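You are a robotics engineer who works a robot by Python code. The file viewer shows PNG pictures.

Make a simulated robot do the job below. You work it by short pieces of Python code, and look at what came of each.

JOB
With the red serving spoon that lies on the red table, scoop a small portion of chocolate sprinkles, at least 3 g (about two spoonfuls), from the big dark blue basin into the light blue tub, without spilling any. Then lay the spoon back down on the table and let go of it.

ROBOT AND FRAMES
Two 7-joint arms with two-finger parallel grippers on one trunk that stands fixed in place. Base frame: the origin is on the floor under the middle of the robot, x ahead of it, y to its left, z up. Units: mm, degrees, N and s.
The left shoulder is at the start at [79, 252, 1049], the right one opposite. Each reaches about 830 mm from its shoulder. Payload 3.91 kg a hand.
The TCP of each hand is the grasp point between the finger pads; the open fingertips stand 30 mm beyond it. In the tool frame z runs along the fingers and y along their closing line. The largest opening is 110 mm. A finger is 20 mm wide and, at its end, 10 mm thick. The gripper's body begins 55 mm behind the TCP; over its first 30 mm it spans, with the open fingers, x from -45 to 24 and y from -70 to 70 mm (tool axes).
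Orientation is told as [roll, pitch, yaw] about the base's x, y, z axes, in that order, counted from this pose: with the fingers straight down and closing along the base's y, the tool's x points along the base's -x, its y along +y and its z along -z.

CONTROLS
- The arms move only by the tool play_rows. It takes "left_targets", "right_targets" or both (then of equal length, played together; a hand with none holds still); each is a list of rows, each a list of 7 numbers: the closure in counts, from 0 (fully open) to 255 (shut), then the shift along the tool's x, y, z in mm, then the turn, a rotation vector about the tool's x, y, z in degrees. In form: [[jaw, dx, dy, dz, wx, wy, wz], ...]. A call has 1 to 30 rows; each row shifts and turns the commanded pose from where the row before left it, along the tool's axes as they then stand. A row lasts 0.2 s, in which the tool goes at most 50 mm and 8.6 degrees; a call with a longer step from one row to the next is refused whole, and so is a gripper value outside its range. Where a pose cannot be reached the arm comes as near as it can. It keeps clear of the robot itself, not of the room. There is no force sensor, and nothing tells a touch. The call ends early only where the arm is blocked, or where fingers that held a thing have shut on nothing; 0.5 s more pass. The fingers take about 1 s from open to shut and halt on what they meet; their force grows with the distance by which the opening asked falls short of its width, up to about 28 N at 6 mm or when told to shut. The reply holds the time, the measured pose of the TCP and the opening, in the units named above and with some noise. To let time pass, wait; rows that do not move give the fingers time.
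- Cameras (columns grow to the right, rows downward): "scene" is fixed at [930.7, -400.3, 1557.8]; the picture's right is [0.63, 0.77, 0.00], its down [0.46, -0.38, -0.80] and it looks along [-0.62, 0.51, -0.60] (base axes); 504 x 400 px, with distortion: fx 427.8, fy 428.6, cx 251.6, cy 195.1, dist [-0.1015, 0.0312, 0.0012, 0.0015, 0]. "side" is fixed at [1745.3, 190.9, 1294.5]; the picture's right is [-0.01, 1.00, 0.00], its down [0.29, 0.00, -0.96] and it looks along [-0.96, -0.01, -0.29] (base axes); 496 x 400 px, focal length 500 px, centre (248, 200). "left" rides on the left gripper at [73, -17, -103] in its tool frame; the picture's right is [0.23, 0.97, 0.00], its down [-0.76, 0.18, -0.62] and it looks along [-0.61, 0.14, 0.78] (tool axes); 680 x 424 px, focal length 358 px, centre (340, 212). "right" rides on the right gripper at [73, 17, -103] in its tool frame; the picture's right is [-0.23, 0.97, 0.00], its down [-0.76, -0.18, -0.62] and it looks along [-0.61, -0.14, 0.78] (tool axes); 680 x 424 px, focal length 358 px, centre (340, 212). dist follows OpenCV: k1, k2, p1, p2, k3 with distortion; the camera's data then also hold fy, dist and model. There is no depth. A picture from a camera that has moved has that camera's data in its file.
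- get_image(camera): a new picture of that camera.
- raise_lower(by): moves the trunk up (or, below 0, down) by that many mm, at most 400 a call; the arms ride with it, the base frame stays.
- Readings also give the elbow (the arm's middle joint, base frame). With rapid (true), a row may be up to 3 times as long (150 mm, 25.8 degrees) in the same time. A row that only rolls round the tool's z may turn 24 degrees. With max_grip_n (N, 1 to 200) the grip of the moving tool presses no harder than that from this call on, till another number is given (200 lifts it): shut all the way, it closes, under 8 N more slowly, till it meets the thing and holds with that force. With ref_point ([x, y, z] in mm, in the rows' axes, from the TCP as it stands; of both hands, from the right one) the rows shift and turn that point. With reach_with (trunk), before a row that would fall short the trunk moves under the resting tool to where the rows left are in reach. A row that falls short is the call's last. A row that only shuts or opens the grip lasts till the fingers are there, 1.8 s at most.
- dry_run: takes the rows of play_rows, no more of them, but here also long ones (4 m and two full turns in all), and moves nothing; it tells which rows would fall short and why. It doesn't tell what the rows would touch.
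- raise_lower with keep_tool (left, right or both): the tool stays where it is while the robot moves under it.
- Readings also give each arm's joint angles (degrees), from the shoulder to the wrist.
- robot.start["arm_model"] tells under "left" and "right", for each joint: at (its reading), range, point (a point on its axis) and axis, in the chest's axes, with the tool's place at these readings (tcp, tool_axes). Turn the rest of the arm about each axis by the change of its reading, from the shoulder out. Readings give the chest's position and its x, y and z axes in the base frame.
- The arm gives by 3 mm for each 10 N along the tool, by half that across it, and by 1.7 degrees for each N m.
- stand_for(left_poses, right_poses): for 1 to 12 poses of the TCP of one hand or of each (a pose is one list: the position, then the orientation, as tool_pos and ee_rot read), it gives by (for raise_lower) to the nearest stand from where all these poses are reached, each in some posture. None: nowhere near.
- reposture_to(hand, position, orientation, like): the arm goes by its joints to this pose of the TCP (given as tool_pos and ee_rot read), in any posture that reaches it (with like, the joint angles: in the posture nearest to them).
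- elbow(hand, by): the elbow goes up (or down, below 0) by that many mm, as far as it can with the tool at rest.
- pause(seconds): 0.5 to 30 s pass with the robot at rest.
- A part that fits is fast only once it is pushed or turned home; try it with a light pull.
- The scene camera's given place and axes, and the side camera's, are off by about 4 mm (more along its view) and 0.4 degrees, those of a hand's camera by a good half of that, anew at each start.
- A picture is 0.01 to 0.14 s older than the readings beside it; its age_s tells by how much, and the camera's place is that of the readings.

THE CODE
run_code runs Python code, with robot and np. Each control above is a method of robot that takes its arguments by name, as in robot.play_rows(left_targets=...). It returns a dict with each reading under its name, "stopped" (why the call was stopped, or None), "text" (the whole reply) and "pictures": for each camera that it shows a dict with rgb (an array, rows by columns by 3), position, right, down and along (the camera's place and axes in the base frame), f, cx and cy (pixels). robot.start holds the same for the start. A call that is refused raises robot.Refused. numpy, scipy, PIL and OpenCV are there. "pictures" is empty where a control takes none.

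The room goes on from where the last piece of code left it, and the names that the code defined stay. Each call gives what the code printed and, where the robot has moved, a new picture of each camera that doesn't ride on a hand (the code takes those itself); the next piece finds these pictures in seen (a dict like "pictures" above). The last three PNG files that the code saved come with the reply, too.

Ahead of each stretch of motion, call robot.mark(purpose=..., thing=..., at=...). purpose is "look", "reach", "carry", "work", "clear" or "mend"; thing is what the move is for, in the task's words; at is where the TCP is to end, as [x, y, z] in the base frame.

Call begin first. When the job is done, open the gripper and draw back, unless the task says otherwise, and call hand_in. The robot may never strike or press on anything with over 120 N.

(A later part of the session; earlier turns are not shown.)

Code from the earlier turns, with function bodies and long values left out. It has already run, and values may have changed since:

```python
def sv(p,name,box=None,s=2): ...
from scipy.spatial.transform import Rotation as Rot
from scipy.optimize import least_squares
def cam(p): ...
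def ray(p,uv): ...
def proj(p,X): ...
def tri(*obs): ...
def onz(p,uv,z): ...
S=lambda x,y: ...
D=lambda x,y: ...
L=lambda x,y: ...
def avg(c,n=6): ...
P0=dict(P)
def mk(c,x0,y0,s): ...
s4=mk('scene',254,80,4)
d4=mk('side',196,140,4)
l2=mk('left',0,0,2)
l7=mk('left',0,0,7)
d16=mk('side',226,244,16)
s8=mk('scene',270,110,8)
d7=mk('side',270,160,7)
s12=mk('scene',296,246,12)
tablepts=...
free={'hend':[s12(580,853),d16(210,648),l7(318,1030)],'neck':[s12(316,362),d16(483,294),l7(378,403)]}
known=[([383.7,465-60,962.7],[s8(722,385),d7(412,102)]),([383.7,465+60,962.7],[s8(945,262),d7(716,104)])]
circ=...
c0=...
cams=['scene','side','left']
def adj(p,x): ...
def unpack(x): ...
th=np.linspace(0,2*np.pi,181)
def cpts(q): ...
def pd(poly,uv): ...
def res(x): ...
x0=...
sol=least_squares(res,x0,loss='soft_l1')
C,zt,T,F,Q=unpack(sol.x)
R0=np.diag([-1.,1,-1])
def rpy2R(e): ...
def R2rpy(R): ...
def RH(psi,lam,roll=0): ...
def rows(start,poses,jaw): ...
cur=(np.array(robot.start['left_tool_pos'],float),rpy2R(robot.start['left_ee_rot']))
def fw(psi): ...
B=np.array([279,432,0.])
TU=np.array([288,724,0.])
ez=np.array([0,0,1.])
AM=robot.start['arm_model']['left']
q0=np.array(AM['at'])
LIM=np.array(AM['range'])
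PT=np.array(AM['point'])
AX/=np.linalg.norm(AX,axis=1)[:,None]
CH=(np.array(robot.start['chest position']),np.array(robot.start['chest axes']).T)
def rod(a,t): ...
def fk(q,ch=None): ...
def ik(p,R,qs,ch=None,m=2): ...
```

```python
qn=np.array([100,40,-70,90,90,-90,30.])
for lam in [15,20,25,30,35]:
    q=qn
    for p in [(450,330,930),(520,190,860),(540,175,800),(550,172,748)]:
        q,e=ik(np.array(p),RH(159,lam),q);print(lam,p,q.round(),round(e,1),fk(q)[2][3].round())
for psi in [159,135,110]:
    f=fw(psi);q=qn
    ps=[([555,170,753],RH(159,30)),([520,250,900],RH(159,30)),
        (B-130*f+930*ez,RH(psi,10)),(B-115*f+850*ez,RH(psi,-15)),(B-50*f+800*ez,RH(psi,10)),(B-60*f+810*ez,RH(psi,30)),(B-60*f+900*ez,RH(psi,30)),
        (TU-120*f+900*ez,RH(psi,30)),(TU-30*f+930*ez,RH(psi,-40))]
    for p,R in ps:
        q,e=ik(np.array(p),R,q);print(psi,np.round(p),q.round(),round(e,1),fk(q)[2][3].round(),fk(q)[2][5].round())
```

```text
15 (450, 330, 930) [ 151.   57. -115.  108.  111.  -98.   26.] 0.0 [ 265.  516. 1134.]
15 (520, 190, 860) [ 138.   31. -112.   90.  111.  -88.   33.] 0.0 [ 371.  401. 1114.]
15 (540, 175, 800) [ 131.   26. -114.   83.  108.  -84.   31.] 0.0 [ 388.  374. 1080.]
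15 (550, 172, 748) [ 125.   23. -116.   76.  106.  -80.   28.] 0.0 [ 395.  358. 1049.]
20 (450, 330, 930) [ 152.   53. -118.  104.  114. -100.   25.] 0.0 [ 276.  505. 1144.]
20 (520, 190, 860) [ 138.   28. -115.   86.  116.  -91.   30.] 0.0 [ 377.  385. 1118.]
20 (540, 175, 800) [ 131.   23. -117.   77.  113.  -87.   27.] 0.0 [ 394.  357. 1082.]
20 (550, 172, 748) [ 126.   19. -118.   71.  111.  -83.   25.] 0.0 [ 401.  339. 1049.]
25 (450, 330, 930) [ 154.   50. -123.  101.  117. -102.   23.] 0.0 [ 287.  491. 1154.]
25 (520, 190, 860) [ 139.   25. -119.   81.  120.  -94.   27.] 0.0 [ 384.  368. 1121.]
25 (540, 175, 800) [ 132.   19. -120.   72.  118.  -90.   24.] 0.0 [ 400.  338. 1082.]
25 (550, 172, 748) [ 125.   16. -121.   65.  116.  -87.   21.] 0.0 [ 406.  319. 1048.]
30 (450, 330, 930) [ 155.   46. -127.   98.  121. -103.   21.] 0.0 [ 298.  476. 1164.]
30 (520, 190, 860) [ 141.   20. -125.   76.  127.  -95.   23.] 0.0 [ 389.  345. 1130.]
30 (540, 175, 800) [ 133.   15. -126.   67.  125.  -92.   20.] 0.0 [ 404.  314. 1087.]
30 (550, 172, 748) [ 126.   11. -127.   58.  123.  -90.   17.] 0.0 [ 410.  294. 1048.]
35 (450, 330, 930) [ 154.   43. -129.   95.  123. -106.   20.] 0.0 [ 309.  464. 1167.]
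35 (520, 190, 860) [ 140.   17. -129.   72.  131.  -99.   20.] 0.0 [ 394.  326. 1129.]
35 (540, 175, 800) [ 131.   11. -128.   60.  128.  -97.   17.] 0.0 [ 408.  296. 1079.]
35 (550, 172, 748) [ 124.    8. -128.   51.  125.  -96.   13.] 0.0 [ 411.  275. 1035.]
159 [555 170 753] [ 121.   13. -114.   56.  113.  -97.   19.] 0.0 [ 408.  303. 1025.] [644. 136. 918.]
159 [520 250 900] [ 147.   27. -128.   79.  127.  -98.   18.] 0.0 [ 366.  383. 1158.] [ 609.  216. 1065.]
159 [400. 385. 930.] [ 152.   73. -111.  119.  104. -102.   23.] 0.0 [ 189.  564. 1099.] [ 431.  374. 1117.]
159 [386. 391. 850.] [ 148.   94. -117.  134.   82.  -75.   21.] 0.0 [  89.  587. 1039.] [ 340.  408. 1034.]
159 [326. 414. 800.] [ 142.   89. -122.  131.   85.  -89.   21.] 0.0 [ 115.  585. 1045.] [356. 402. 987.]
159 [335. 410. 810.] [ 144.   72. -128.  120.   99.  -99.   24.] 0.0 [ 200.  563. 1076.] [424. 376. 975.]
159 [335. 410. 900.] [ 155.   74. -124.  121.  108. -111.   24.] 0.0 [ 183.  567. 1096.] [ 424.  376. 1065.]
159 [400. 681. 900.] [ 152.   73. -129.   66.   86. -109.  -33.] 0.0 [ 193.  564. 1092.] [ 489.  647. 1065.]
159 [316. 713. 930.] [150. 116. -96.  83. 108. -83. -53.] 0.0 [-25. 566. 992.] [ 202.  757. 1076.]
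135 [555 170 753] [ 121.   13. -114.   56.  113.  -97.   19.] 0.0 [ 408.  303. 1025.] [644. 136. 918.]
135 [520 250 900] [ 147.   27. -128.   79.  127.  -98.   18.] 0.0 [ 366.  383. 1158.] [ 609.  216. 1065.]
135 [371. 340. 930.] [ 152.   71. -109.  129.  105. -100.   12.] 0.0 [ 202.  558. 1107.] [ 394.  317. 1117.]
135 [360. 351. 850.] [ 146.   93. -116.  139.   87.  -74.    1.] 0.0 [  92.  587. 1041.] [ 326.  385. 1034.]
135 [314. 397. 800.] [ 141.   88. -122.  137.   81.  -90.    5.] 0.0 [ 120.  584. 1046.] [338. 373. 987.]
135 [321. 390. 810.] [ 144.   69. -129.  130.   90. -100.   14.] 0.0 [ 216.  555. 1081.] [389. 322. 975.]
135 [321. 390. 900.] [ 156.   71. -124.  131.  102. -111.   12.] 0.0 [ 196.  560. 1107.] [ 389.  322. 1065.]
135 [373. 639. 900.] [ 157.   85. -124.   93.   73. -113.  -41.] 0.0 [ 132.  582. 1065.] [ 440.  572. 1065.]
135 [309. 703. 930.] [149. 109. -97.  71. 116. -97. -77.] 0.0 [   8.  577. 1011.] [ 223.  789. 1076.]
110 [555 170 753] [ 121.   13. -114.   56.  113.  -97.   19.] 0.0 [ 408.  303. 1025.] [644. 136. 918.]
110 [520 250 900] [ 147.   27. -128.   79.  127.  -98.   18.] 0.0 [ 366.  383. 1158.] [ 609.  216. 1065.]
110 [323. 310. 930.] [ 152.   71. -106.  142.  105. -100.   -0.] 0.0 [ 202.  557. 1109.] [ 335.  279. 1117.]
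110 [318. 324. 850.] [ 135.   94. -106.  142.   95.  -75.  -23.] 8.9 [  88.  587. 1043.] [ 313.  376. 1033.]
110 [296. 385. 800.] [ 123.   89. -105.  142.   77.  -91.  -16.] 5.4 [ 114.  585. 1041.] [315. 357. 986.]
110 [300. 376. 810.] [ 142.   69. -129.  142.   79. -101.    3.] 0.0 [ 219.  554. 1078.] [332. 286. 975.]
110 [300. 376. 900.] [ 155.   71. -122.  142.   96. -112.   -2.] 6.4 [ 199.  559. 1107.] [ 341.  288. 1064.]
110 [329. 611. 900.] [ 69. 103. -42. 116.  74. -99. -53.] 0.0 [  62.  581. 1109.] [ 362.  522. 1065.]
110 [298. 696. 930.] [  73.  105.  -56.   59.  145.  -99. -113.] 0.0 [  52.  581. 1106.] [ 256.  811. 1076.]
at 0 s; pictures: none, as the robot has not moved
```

```python
pre=np.array([522,183,870.]);Rp=RH(159.3,28)
qp,e=ik(pre,Rp,np.array([125,25,-105,76,110,-100,23.]));print(qp,e,R2rpy(Rp))
for t in np.linspace(0,1,11):
    p,R,pts=fk(q0+t*(qp-q0));print(round(t,1),p.round(),R[:,2],pts[3].round(),pts[5].round())
print(tri((C['scene'],s4(310,120)[1]),(C['side'],d7(800,50)[1])))
```

```text
[ 140.37   21.26 -121.33   77.41  124.78  -95.71   25.5 ] 0.00021913987056495132 [  0.   28.  -20.7]
0.0 [384. 466. 993.] [ 0.  0. -1.] [ 106.  580. 1114.] [ 384.  466. 1183.]
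0.1 [385. 468. 951.] [-0.05 -0.19 -0.98] [ 105.  586. 1067.] [ 394.  503. 1138.]
0.2 [396. 447. 911.] [-0.1  -0.36 -0.93] [ 121.  583. 1023.] [ 415.  515. 1087.]
0.3 [413. 409. 878.] [-0.17 -0.48 -0.86] [151. 573. 986.] [ 446.  501. 1041.]
0.4 [432. 359. 855.] [-0.27 -0.55 -0.79] [192. 555. 963.] [ 483.  463. 1005.]
0.5 [450. 304. 842.] [-0.37 -0.55 -0.75] [238. 531. 956.] [520. 408. 984.]
0.6 [463. 251. 836.] [-0.47 -0.49 -0.74] [286. 501. 965.] [551. 344. 977.]
0.7 [472. 209. 836.] [-0.53 -0.37 -0.76] [328. 466. 989.] [573. 279. 981.]
0.8 [482. 182. 839.] [-0.55 -0.21 -0.81] [ 361.  429. 1028.] [587. 222. 992.]
0.9 [498. 173. 848.] [-0.52 -0.03 -0.85] [ 382.  390. 1076.] [ 597.  178. 1010.]
1.0 [522. 183. 870.] [-0.44  0.17 -0.88] [ 388.  350. 1130.] [ 605.  151. 1038.]
(array([ 81.47, 638.25, 914.35]), [array([ 0.2, -0.4]), array([-0.2,  0.4])])
at 0 s; pictures: none, as the robot has not moved
```

```python
def ik1(p,R,qs,j1):
    def r(x):
        a,b,_=fk(np.r_[j1,x]);return np.r_[a-p,3*Rot.from_matrix(b.T@R).as_rotvec(degrees=True)]
    s=least_squares(r,qs[1:]);return np.r_[j1,s.x],np.linalg.norm(s.fun)
for pre,lam in [((470,270,930),12),((455,240,930),12),((450,250,950),10)]:
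  pre=np.array(pre,float);Rp=RH(159.3,lam)
  for j1 in [90,100,110,120,130]:
    qp,e=ik1(pre,Rp,np.array([j1,45,40-j1,110,100,-105,30.]),j1)
    path=np.array([fk(q0+t*(qp-q0))[0] for t in np.linspace(0,1,21)])
    d=pre-path[0];d/=np.linalg.norm(d);dev=np.linalg.norm(np.cross(path-path[0],d),axis=1).max()
    print(pre,lam,qp.round(),round(e,1),'dev',round(dev),'lowest',path[path[:,2].argmin()].round(),'mid',path[8].round(),fk((q0+qp)/2)[1][:,2],'elbow',fk(qp)[2][3].round(),fk(q0+.7*(qp-q0))[2][3].round())
```

```text
[470. 270. 930.] 12 [  90.   31.  -30.  106.   76. -144.   36.] 0.0 dev 80 lowest [424. 395. 891.] mid [390. 458. 913.] [-0.16 -0.17 -0.97] elbow [337. 413. 912.] [237. 510. 906.]
[470. 270. 930.] 12 [ 100.   42.  -47.  106.   88. -130.   39.] 0.0 dev 71 lowest [426. 384. 898.] mid [393. 448. 917.] [-0.15 -0.21 -0.97] elbow [328. 458. 965.] [230. 531. 944.]
[470. 270. 930.] 12 [ 110.   47.  -61.  106.   94. -121.   39.] 0.0 dev 66 lowest [430. 373. 902.] mid [397. 440. 918.] [-0.14 -0.23 -0.96] elbow [ 322.  478. 1008.] [229. 540. 969.]
[470. 270. 930.] 12 [ 120.   50.  -74.  106.   99. -113.   38.] 0.0 dev 63 lowest [434. 361. 903.] mid [400. 432. 918.] [-0.13 -0.26 -0.96] elbow [ 316.  488. 1045.] [230. 544. 988.]
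[470. 270. 930.] 12 [ 130.   51.  -88.  106.  104. -106.   36.] 0.0 dev 61 lowest [431. 362. 903.] mid [404. 422. 916.] [-0.13 -0.3  -0.95] elbow [ 310.  491. 1079.] [ 234.  545. 1004.]
[455. 240. 930.] 12 [  90.   29.  -31.  109.   80. -144.   45.] 0.0 dev 82 lowest [417. 372. 888.] mid [386. 444. 908.] [-0.18 -0.19 -0.96] elbow [343. 398. 907.] [242. 502. 898.]
[455. 240. 930.] 12 [ 100.   39.  -47.  109.   91. -130.   46.] 0.0 dev 72 lowest [421. 362. 896.] mid [390. 435. 913.] [-0.16 -0.23 -0.96] elbow [338. 444. 961.] [238. 524. 937.]
[455. 240. 930.] 12 [ 110.   44.  -61.  109.   96. -120.   46.] 0.0 dev 66 lowest [425. 352. 901.] mid [395. 428. 916.] [-0.15 -0.25 -0.96] elbow [ 332.  466. 1005.] [237. 534. 964.]
[455. 240. 930.] 12 [ 120.   47.  -74.  109.  101. -112.   44.] 0.0 dev 63 lowest [423. 356. 903.] mid [399. 419. 916.] [-0.14 -0.28 -0.95] elbow [ 326.  476. 1044.] [238. 539. 984.]
[455. 240. 930.] 12 [ 130.   48.  -87.  109.  105. -105.   42.] 0.0 dev 60 lowest [428. 342. 905.] mid [403. 409. 915.] [-0.13 -0.32 -0.94] elbow [ 321.  480. 1080.] [ 243.  540. 1001.]
[450. 250. 950.] 10 [  90.   27.  -26.  111.   81. -148.   45.] 0.0 dev 78 lowest [407. 392. 901.] mid [383. 444. 916.] [-0.17 -0.19 -0.97] elbow [346. 394. 907.] [244. 499. 897.]
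[450. 250. 950.] 10 [ 100.   39.  -43.  111.   92. -132.   47.] 0.0 dev 67 lowest [410. 382. 910.] mid [388. 436. 923.] [-0.15 -0.22 -0.96] elbow [335. 448. 963.] [236. 526. 940.]
[450. 250. 950.] 10 [ 110.   45.  -57.  111.   97. -122.   46.] 0.0 dev 62 lowest [415. 373. 915.] mid [392. 429. 925.] [-0.13 -0.24 -0.96] elbow [ 327.  473. 1008.] [232. 538. 968.]
[450. 250. 950.] 10 [ 120.   49.  -71.  111.  102. -114.   44.] 0.0 dev 59 lowest [419. 363. 917.] mid [396. 422. 926.] [-0.12 -0.27 -0.96] elbow [ 319.  485. 1046.] [232. 543. 988.]
[450. 250. 950.] 10 [ 130.   50.  -83.  111.  105. -107.   43.] 0.0 dev 57 lowest [418. 367. 918.] mid [400. 413. 925.] [-0.11 -0.3  -0.95] elbow [ 311.  490. 1081.] [ 235.  545. 1005.]
at 0 s; pictures: none, as the robot has not moved
```

```python
pre=np.array([452,255,965.]);Rp=RH(159.3,10)
qp,e=ik1(pre,Rp,np.array([128,45,-80,110,100,-105,30.]),128);print(qp,e)
path=np.array([fk(q0+t*(qp-q0))[0] for t in np.linspace(0,1,21)]);print(path[path[:,2].argmin()])
robot.mark(purpose='reach',thing='red serving spoon',at=[548,172,748])
r=robot.reposture_to(hand='left',position=pre.tolist(),orientation=R2rpy(Rp).tolist(),like=qp.tolist())
print(r['text'])
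H1=avg('left',4);sv(H1,'a.png',None,2)
print({k:v for k,v in H1.items() if k!='rgb'})
```

```text
[ 128.     50.05  -78.18  109.75  105.4  -111.08   42.39] 3.0855561757005467e-13
[417.   374.51 925.02]
time_s: 4.2
left_tool_pos: [452.0, 255.1, 965.0]
left_ee_rot: [-0.1, 9.8, -20.6]
left_opening: 110.0
left_joint angles: [128.0, 50.5, -78.3, 110.2, 105.3, -110.8, 42.4]
left_elbow: [312.5, 488.7, 1073.8]
right_tool_pos: [441.4, -343.9, 1075.6]
right_ee_rot: [0.0, 0.0, -0.1]
right_opening: 110.0
right_joint angles: [17.6, 132.9, 28.6, 106.4, -48.5, 85.2, -148.6]
right_elbow: [166.3, -487.1, 1273.1]
trunk travel left (down, up): [-311.0, 203.0]
chest position: [62.8, -0.4, 1061.0]
chest axes: [[0.8388, -0.0001, -0.5444], [0.0, 1.0, -0.0001], [0.5444, 0.0001, 0.8388]]
{'position': array([ 395.2,  259.8, 1079.6]), 'right': array([0.13, 0.99, 0.04]), 'down': array([ 0.86, -0.13,  0.48]), 'along': array([ 0.48, -0.03, -0.87]), 'f': 358.3, 'cx': 340.0, 'cy': 212.0, 'age_s': 0.078}
at 4 s; pictures: scene, side, a.png
```

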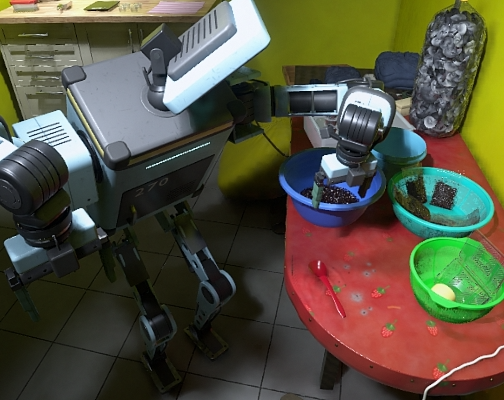

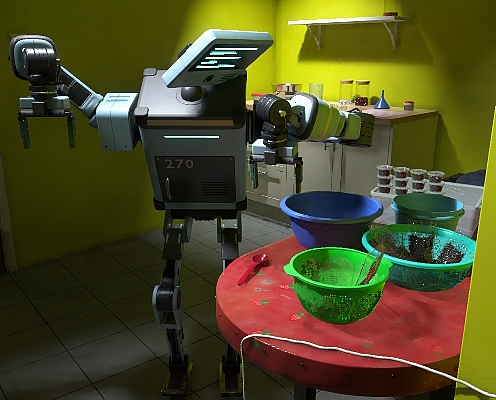

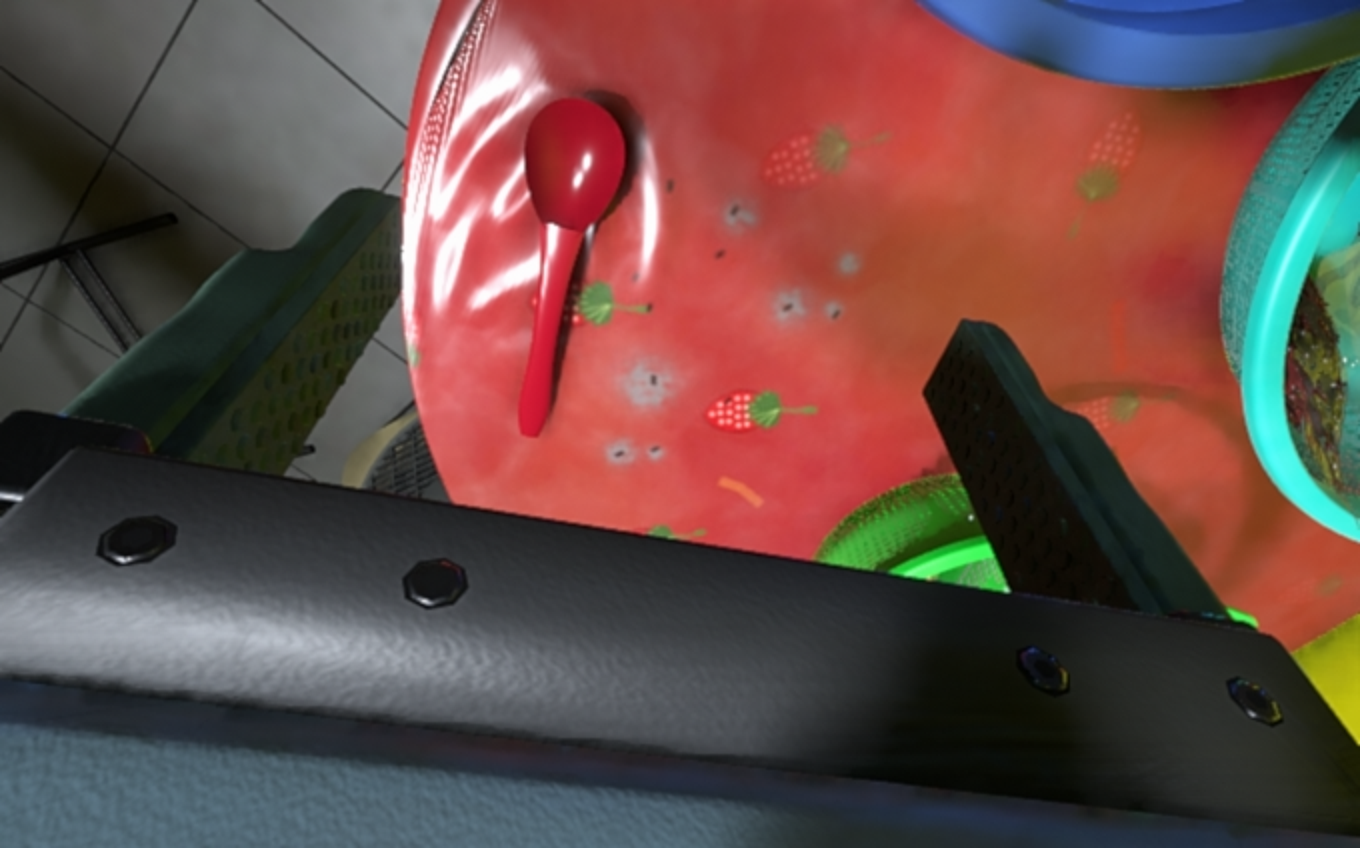

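```python
sv(H1,'a.png',(240,35,440,245),6)
sv(P0['left'],'b.png',(0,0,220,170),6)
sc=avg('scene');sv(sc,'c.png',(340,100,450,200),8)
```

```text
at 4 s; pictures: a.png, b.png, c.png
```

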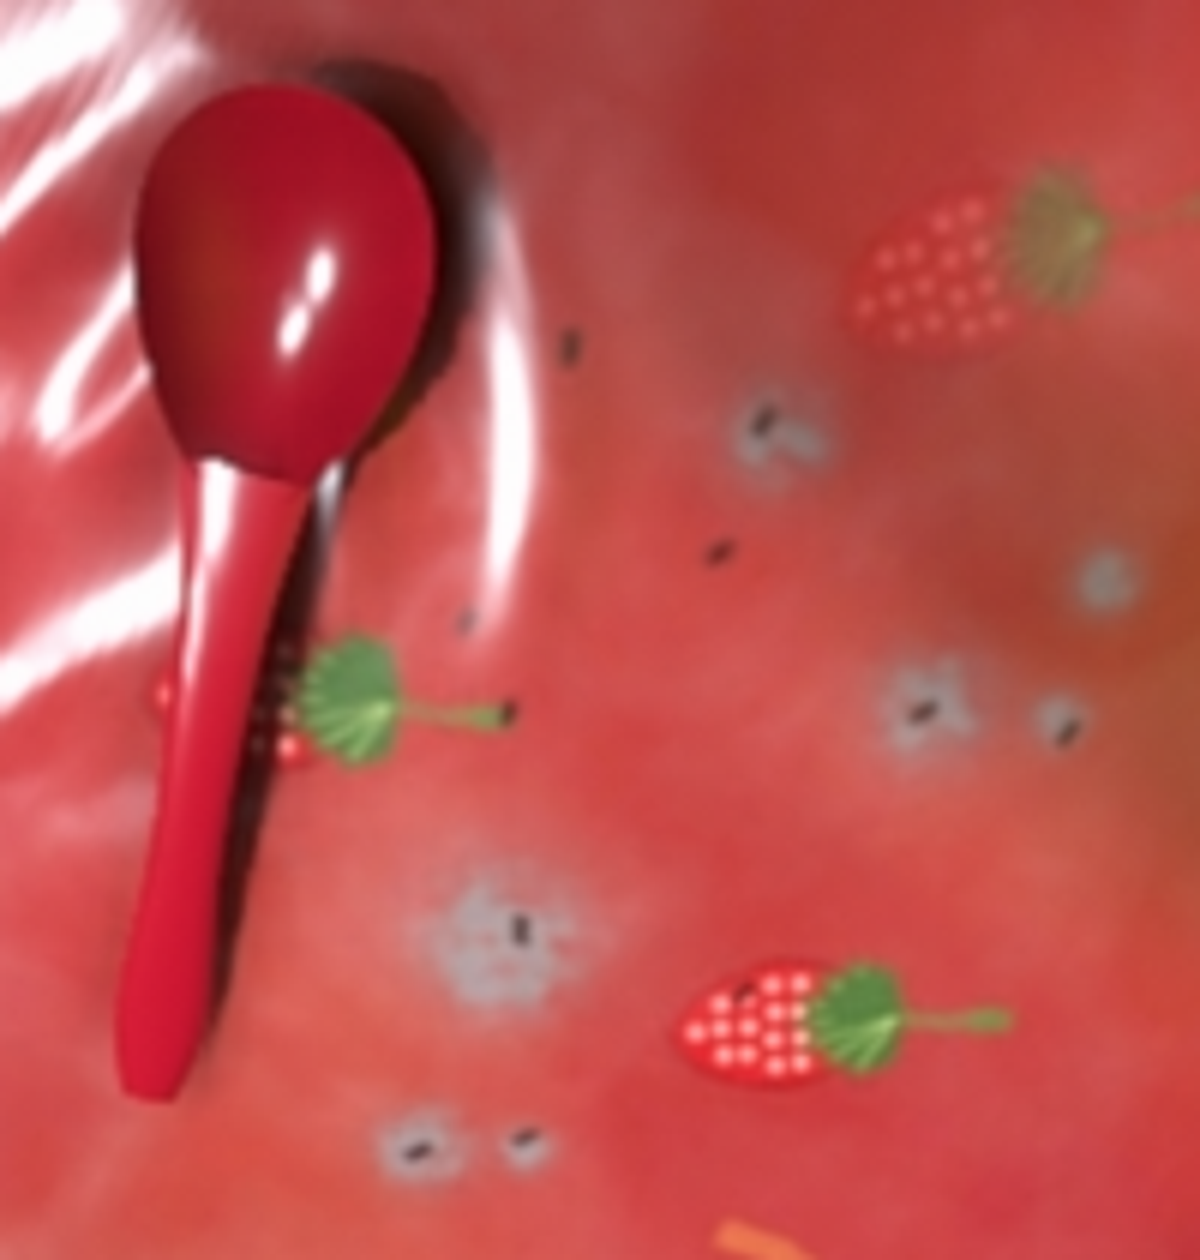

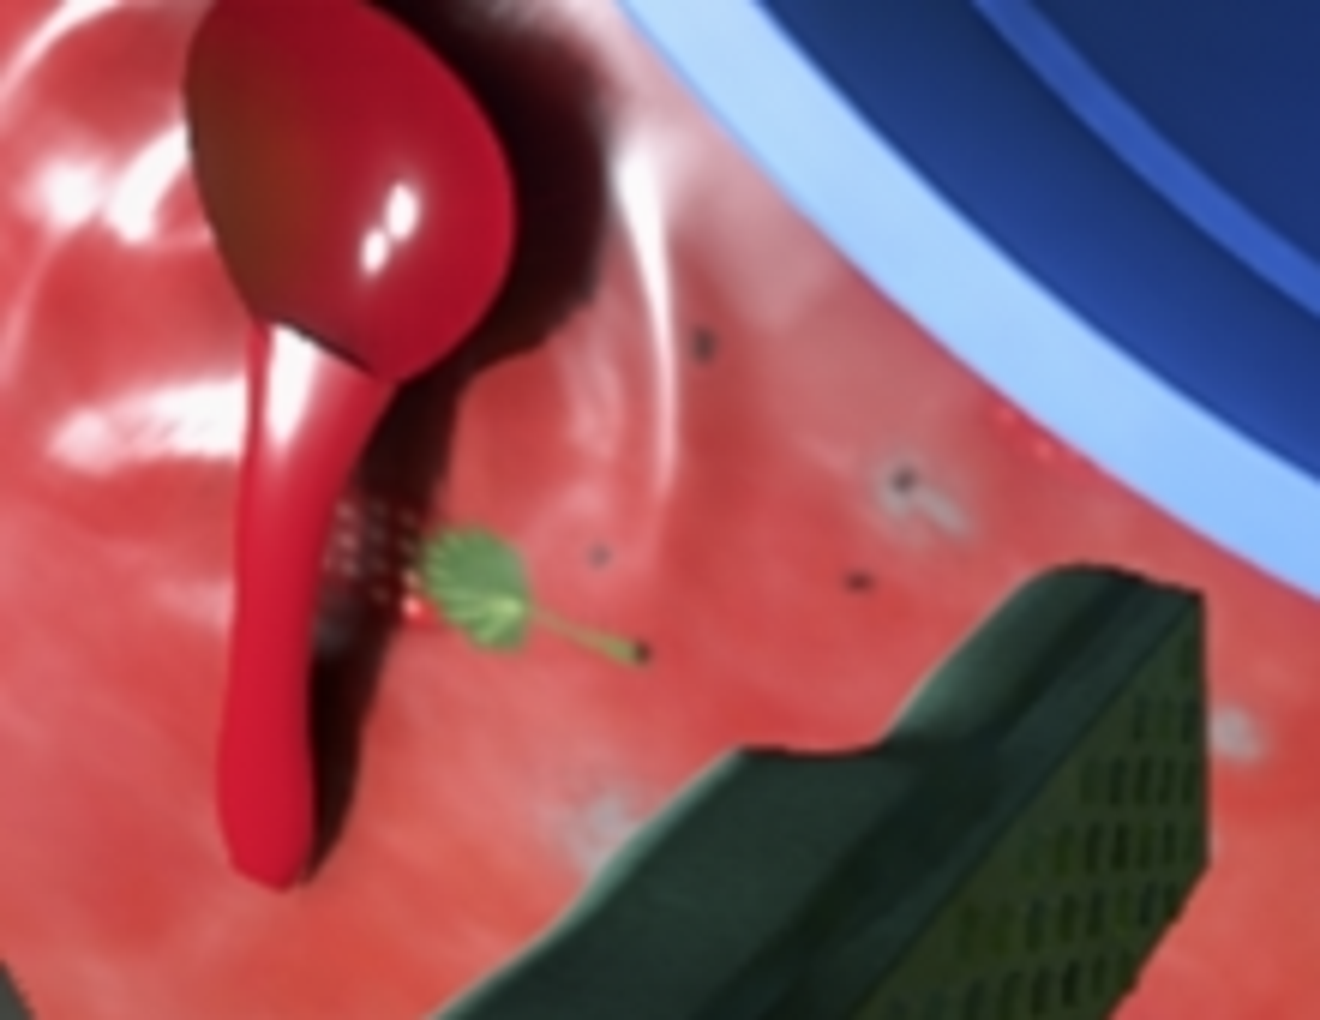

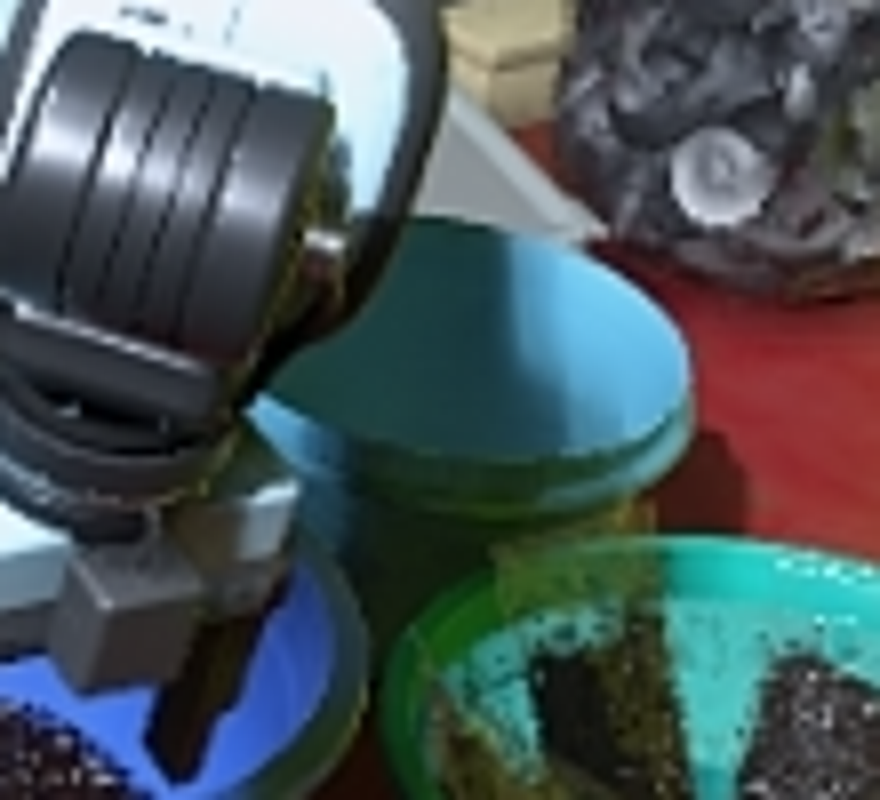

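```python
H0=P0['left']
a6=mk(H1,240,35,6);b6=mk(H0,0,0,6)
for a,b in [((570,346),(703,344)),((765,421),(904,480)),((719,552),(857,581)),((465,621),(598,554)),((508,712),(641,652))]:
    print('tab',tri(a6(*a),b6(*b)))
for n,a,b in [('neckL',(197,457),(265,320)),('neckR',(305,484),(385,381)),('endL',(124,1096),(237,872)),('endR',(174,1102),(287,892))]:
    print(n,tri(a6(*a),b6(*b)))
def edge(ptsA,ptsB,fa,fb):
    poly=np.array([fb(*q)[1] for q in ptsB]);pb=fb(0,0)[0];out=[]
    for q in ptsA:
        pa,uv=fa(*q);zs=np.arange(705,760,.25)
        e=[abs(pd(poly,proj(pb,onz(pa,uv,z))[0])) for z in zs];out.append(onz(pa,uv,zs[np.argmin(e)]))
    return np.array(out)
eL=edge([(181,500),(181,600),(171,700),(157,800),(135,900),(117,1000),(115,1050)],[(250,320),(245,400),(238,500),(233,600),(224,700),(217,780),(222,840),(237,872)],a6,b6)
eR=edge([(297,520),(272,600),(247,700),(228,800),(217,900),(210,1000),(200,1050)],[(400,378),(365,430),(335,500),(316,600),(309,700),(314,800),(310,855),(287,892)],a6,b6)
print(eL,eR,sep='\n')
bL=edge([(150,185),(136,260),(145,350),(170,420)],[(215,0),(192,45),(186,100),(195,180),(225,260),(262,320)],a6,b6)
bR=edge([(390,140),(425,200),(437,260),(420,340),(380,415)],[(372,0),(430,45),(480,110),(512,180),(512,250),(470,320),(400,378)],a6,b6)
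print(bL,bR,sep='\n')
for z in [735,740,745]:print('tip',onz(*a6(300,86),z))
print(tri(a6(300,86),(C['scene'],s12(205,178)[1]),(C['side'],d16(590,160)[1])))
```

```text
tab (array([460.54, 259.37, 727.37]), [array([-0.2, -0.3]), array([0.1, 0.3])])
tab (array([476.55, 288.87, 726.53]), [array([-0.2, -0.4]), array([0.1, 0.5])])
tab (array([496.75, 279.23, 726.48]), [array([-0.2, -0.4]), array([0.1, 0.4])])
tab (array([502.46, 235.53, 725.66]), [array([-0.2, -0.4]), array([0.1, 0.5])])
tab (array([519.16, 240.28, 726.43]), [array([-0.2, -0.4]), array([0.1, 0.4])])
neckL (array([466.84, 199.98, 740.31]), [array([0.1, 0.1]), array([-0. , -0.1])])
neckR (array([473.2 , 215.4 , 739.37]), [array([-0.1, -0.2]), array([0. , 0.2])])
endL (array([583.52, 157.48, 726.07]), [array([-0.1, -0.2]), array([0. , 0.2])])
endR (array([585.22, 166.71, 727.5 ]), [array([-0.2, -0.4]), array([0.1, 0.4])])
[[472.88 195.97 740.25]
 [487.73 192.91 743.  ]
 [504.02 187.35 742.  ]
 [521.63 180.49 739.5 ]
 [541.15 171.24 734.5 ]
 [561.82 162.27 730.25]
 [572.69 158.93 728.5 ]]
[[478.54 213.22 740.25]
 [490.02 207.01 742.25]
 [506.23 199.3  740.75]
 [523.95 191.91 738.  ]
 [542.96 185.45 735.25]
 [563.28 179.31 732.5 ]
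 [573.92 174.84 730.75]]
[[426.99 202.55 744.  ]
 [437.04 197.68 741.5 ]
 [449.85 195.88 741.  ]
 [460.65 197.09 740.25]]
[[426.15 237.64 740.25]
 [434.83 241.29 740.75]
 [442.98 241.74 743.  ]
 [453.25 237.51 746.5 ]
 [462.36 230.   750.5 ]]
tip [417.69 225.65 735.  ]
tip [417.37 226.15 740.  ]
tip [417.04 226.65 745.  ]
(array([417.66, 225.03, 734.6 ]), [array([-0.7, -0. ]), array([ 0.6, -0.5]), array([1.5, 0.7])])
at 4 s; pictures: none, as the robot has not moved
```

```python
from scipy.interpolate import PchipInterpolator
cur=(pre.copy(),Rp.copy())
LAM=22;PSI=158.6;f=fw(PSI)
def J(mm): return 255*(1-mm/110)
def play(poses,jaw,dry=False,**kw):
    global cur,last,CH
    rw=rows(cur,poses,jaw);a=np.array(rw)
    print('n',len(rw),'max step',np.linalg.norm(a[:,1:4],axis=1).max().round(1),np.linalg.norm(a[:,4:],axis=1).max().round(1))
    if dry:
        t=robot.dry_run(left_targets=rw)['text'];print(t);return t
    r=robot.play_rows(left_targets=rw,**kw);last=r
    m=(np.array(r['left_tool_pos'],float),rpy2R(r['left_ee_rot']))
    cur=(np.array(poses[-1][0],float),poses[-1][1]) if not r['stopped'] else m
    CH=(np.array(r['chest position']),np.array(r['chest axes']).T)
    print('stopped',r['stopped'],'t',r['time_s'],'pos',m[0],'err',m[0]-poses[-1][0],Rot.from_matrix(poses[-1][1].T@m[1]).as_rotvec(degrees=True),'open',r['left_opening'],r['left_joint angles'],r['left_elbow'])
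    return r
def ease(n): 
    t=np.arange(1,n+1)/n;return t*t*(3-2*t)
G=np.array([518.5,188,0])-9*f;G[2]=759
pg=G-RH(PSI,LAM)[:,2]*42;print(G,pg)
c1=np.array([520,200,900.]);c2=pg+np.array([4,-1.5,45])
ps=[];js=[]
for s in ease(10):
    ps.append(((1-s)**3*cur[0]+3*s*(1-s)**2*c1+3*s*s*(1-s)*c2+s**3*pg,RH(159.3+(PSI-159.3)*s,10+(LAM-10)*s)));js.append(J(110-65*s))
t=play(ps,js,dry=True)
if 'short' not in t:
    robot.mark(purpose='reach',thing='red serving spoon',at=G.tolist())
    play(ps,js);H2=avg('left',4);sv(H2,'a.png',None,2);R2=last
```

```text
[526.88 184.72 759.  ] [541.53 178.98 797.94]
n 10 max step 34.2 1.8
every row is in reach
n 10 max step 34.2 1.8
stopped None t 6.9 pos [541.2 177.9 797.7] err [-0.33 -1.08 -0.24] [-0.06  0.   -0.09] open 44.2 [119.9, 25.3, -97.7, 75.7, 100.0, -99.7, 29.2] [392.8, 367.8, 1027.1]
at 7 s; pictures: scene, side, a.png
```

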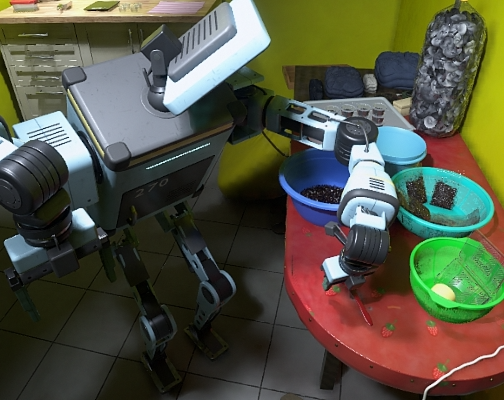

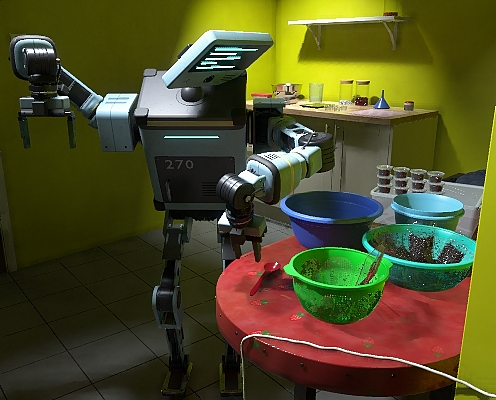

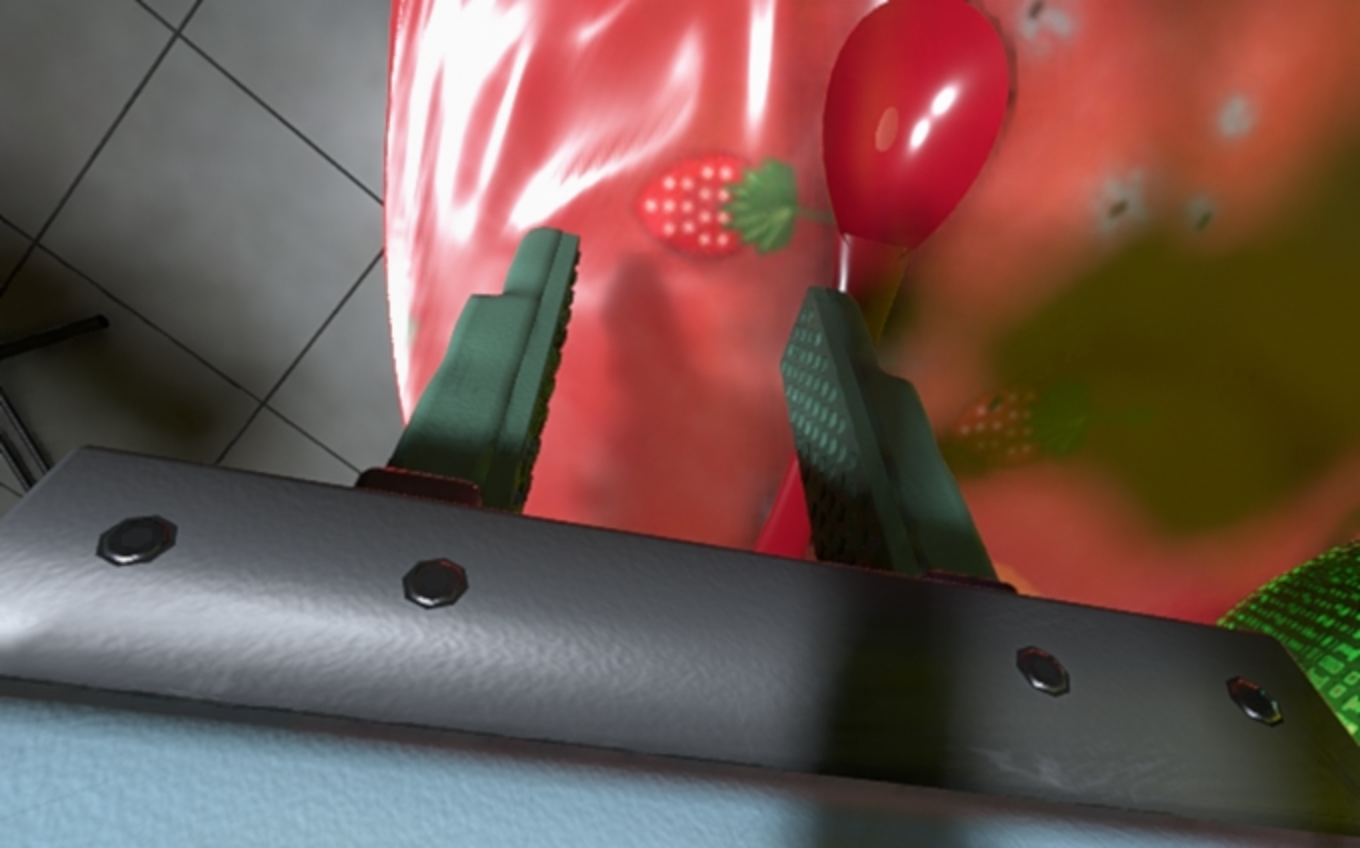

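```python
H2b=avg('left',4);print(np.abs(H2b['rgb']-H2['rgb']).mean(),H2['position'],H2b['position'])
sc2=avg('scene');sd2=avg('side')
sv(H2b,'a.png',(260,0,640,300),4)
sv(sd2,'b.png',(216,210,316,310),11)
sv(sc2,'c.png',(296,240,406,340),11)
```

```text
3.3524434655937845 [508.2 173.3 923.3] [508.2 173.3 923.3]
at 7 s; pictures: a.png, b.png, c.png
```

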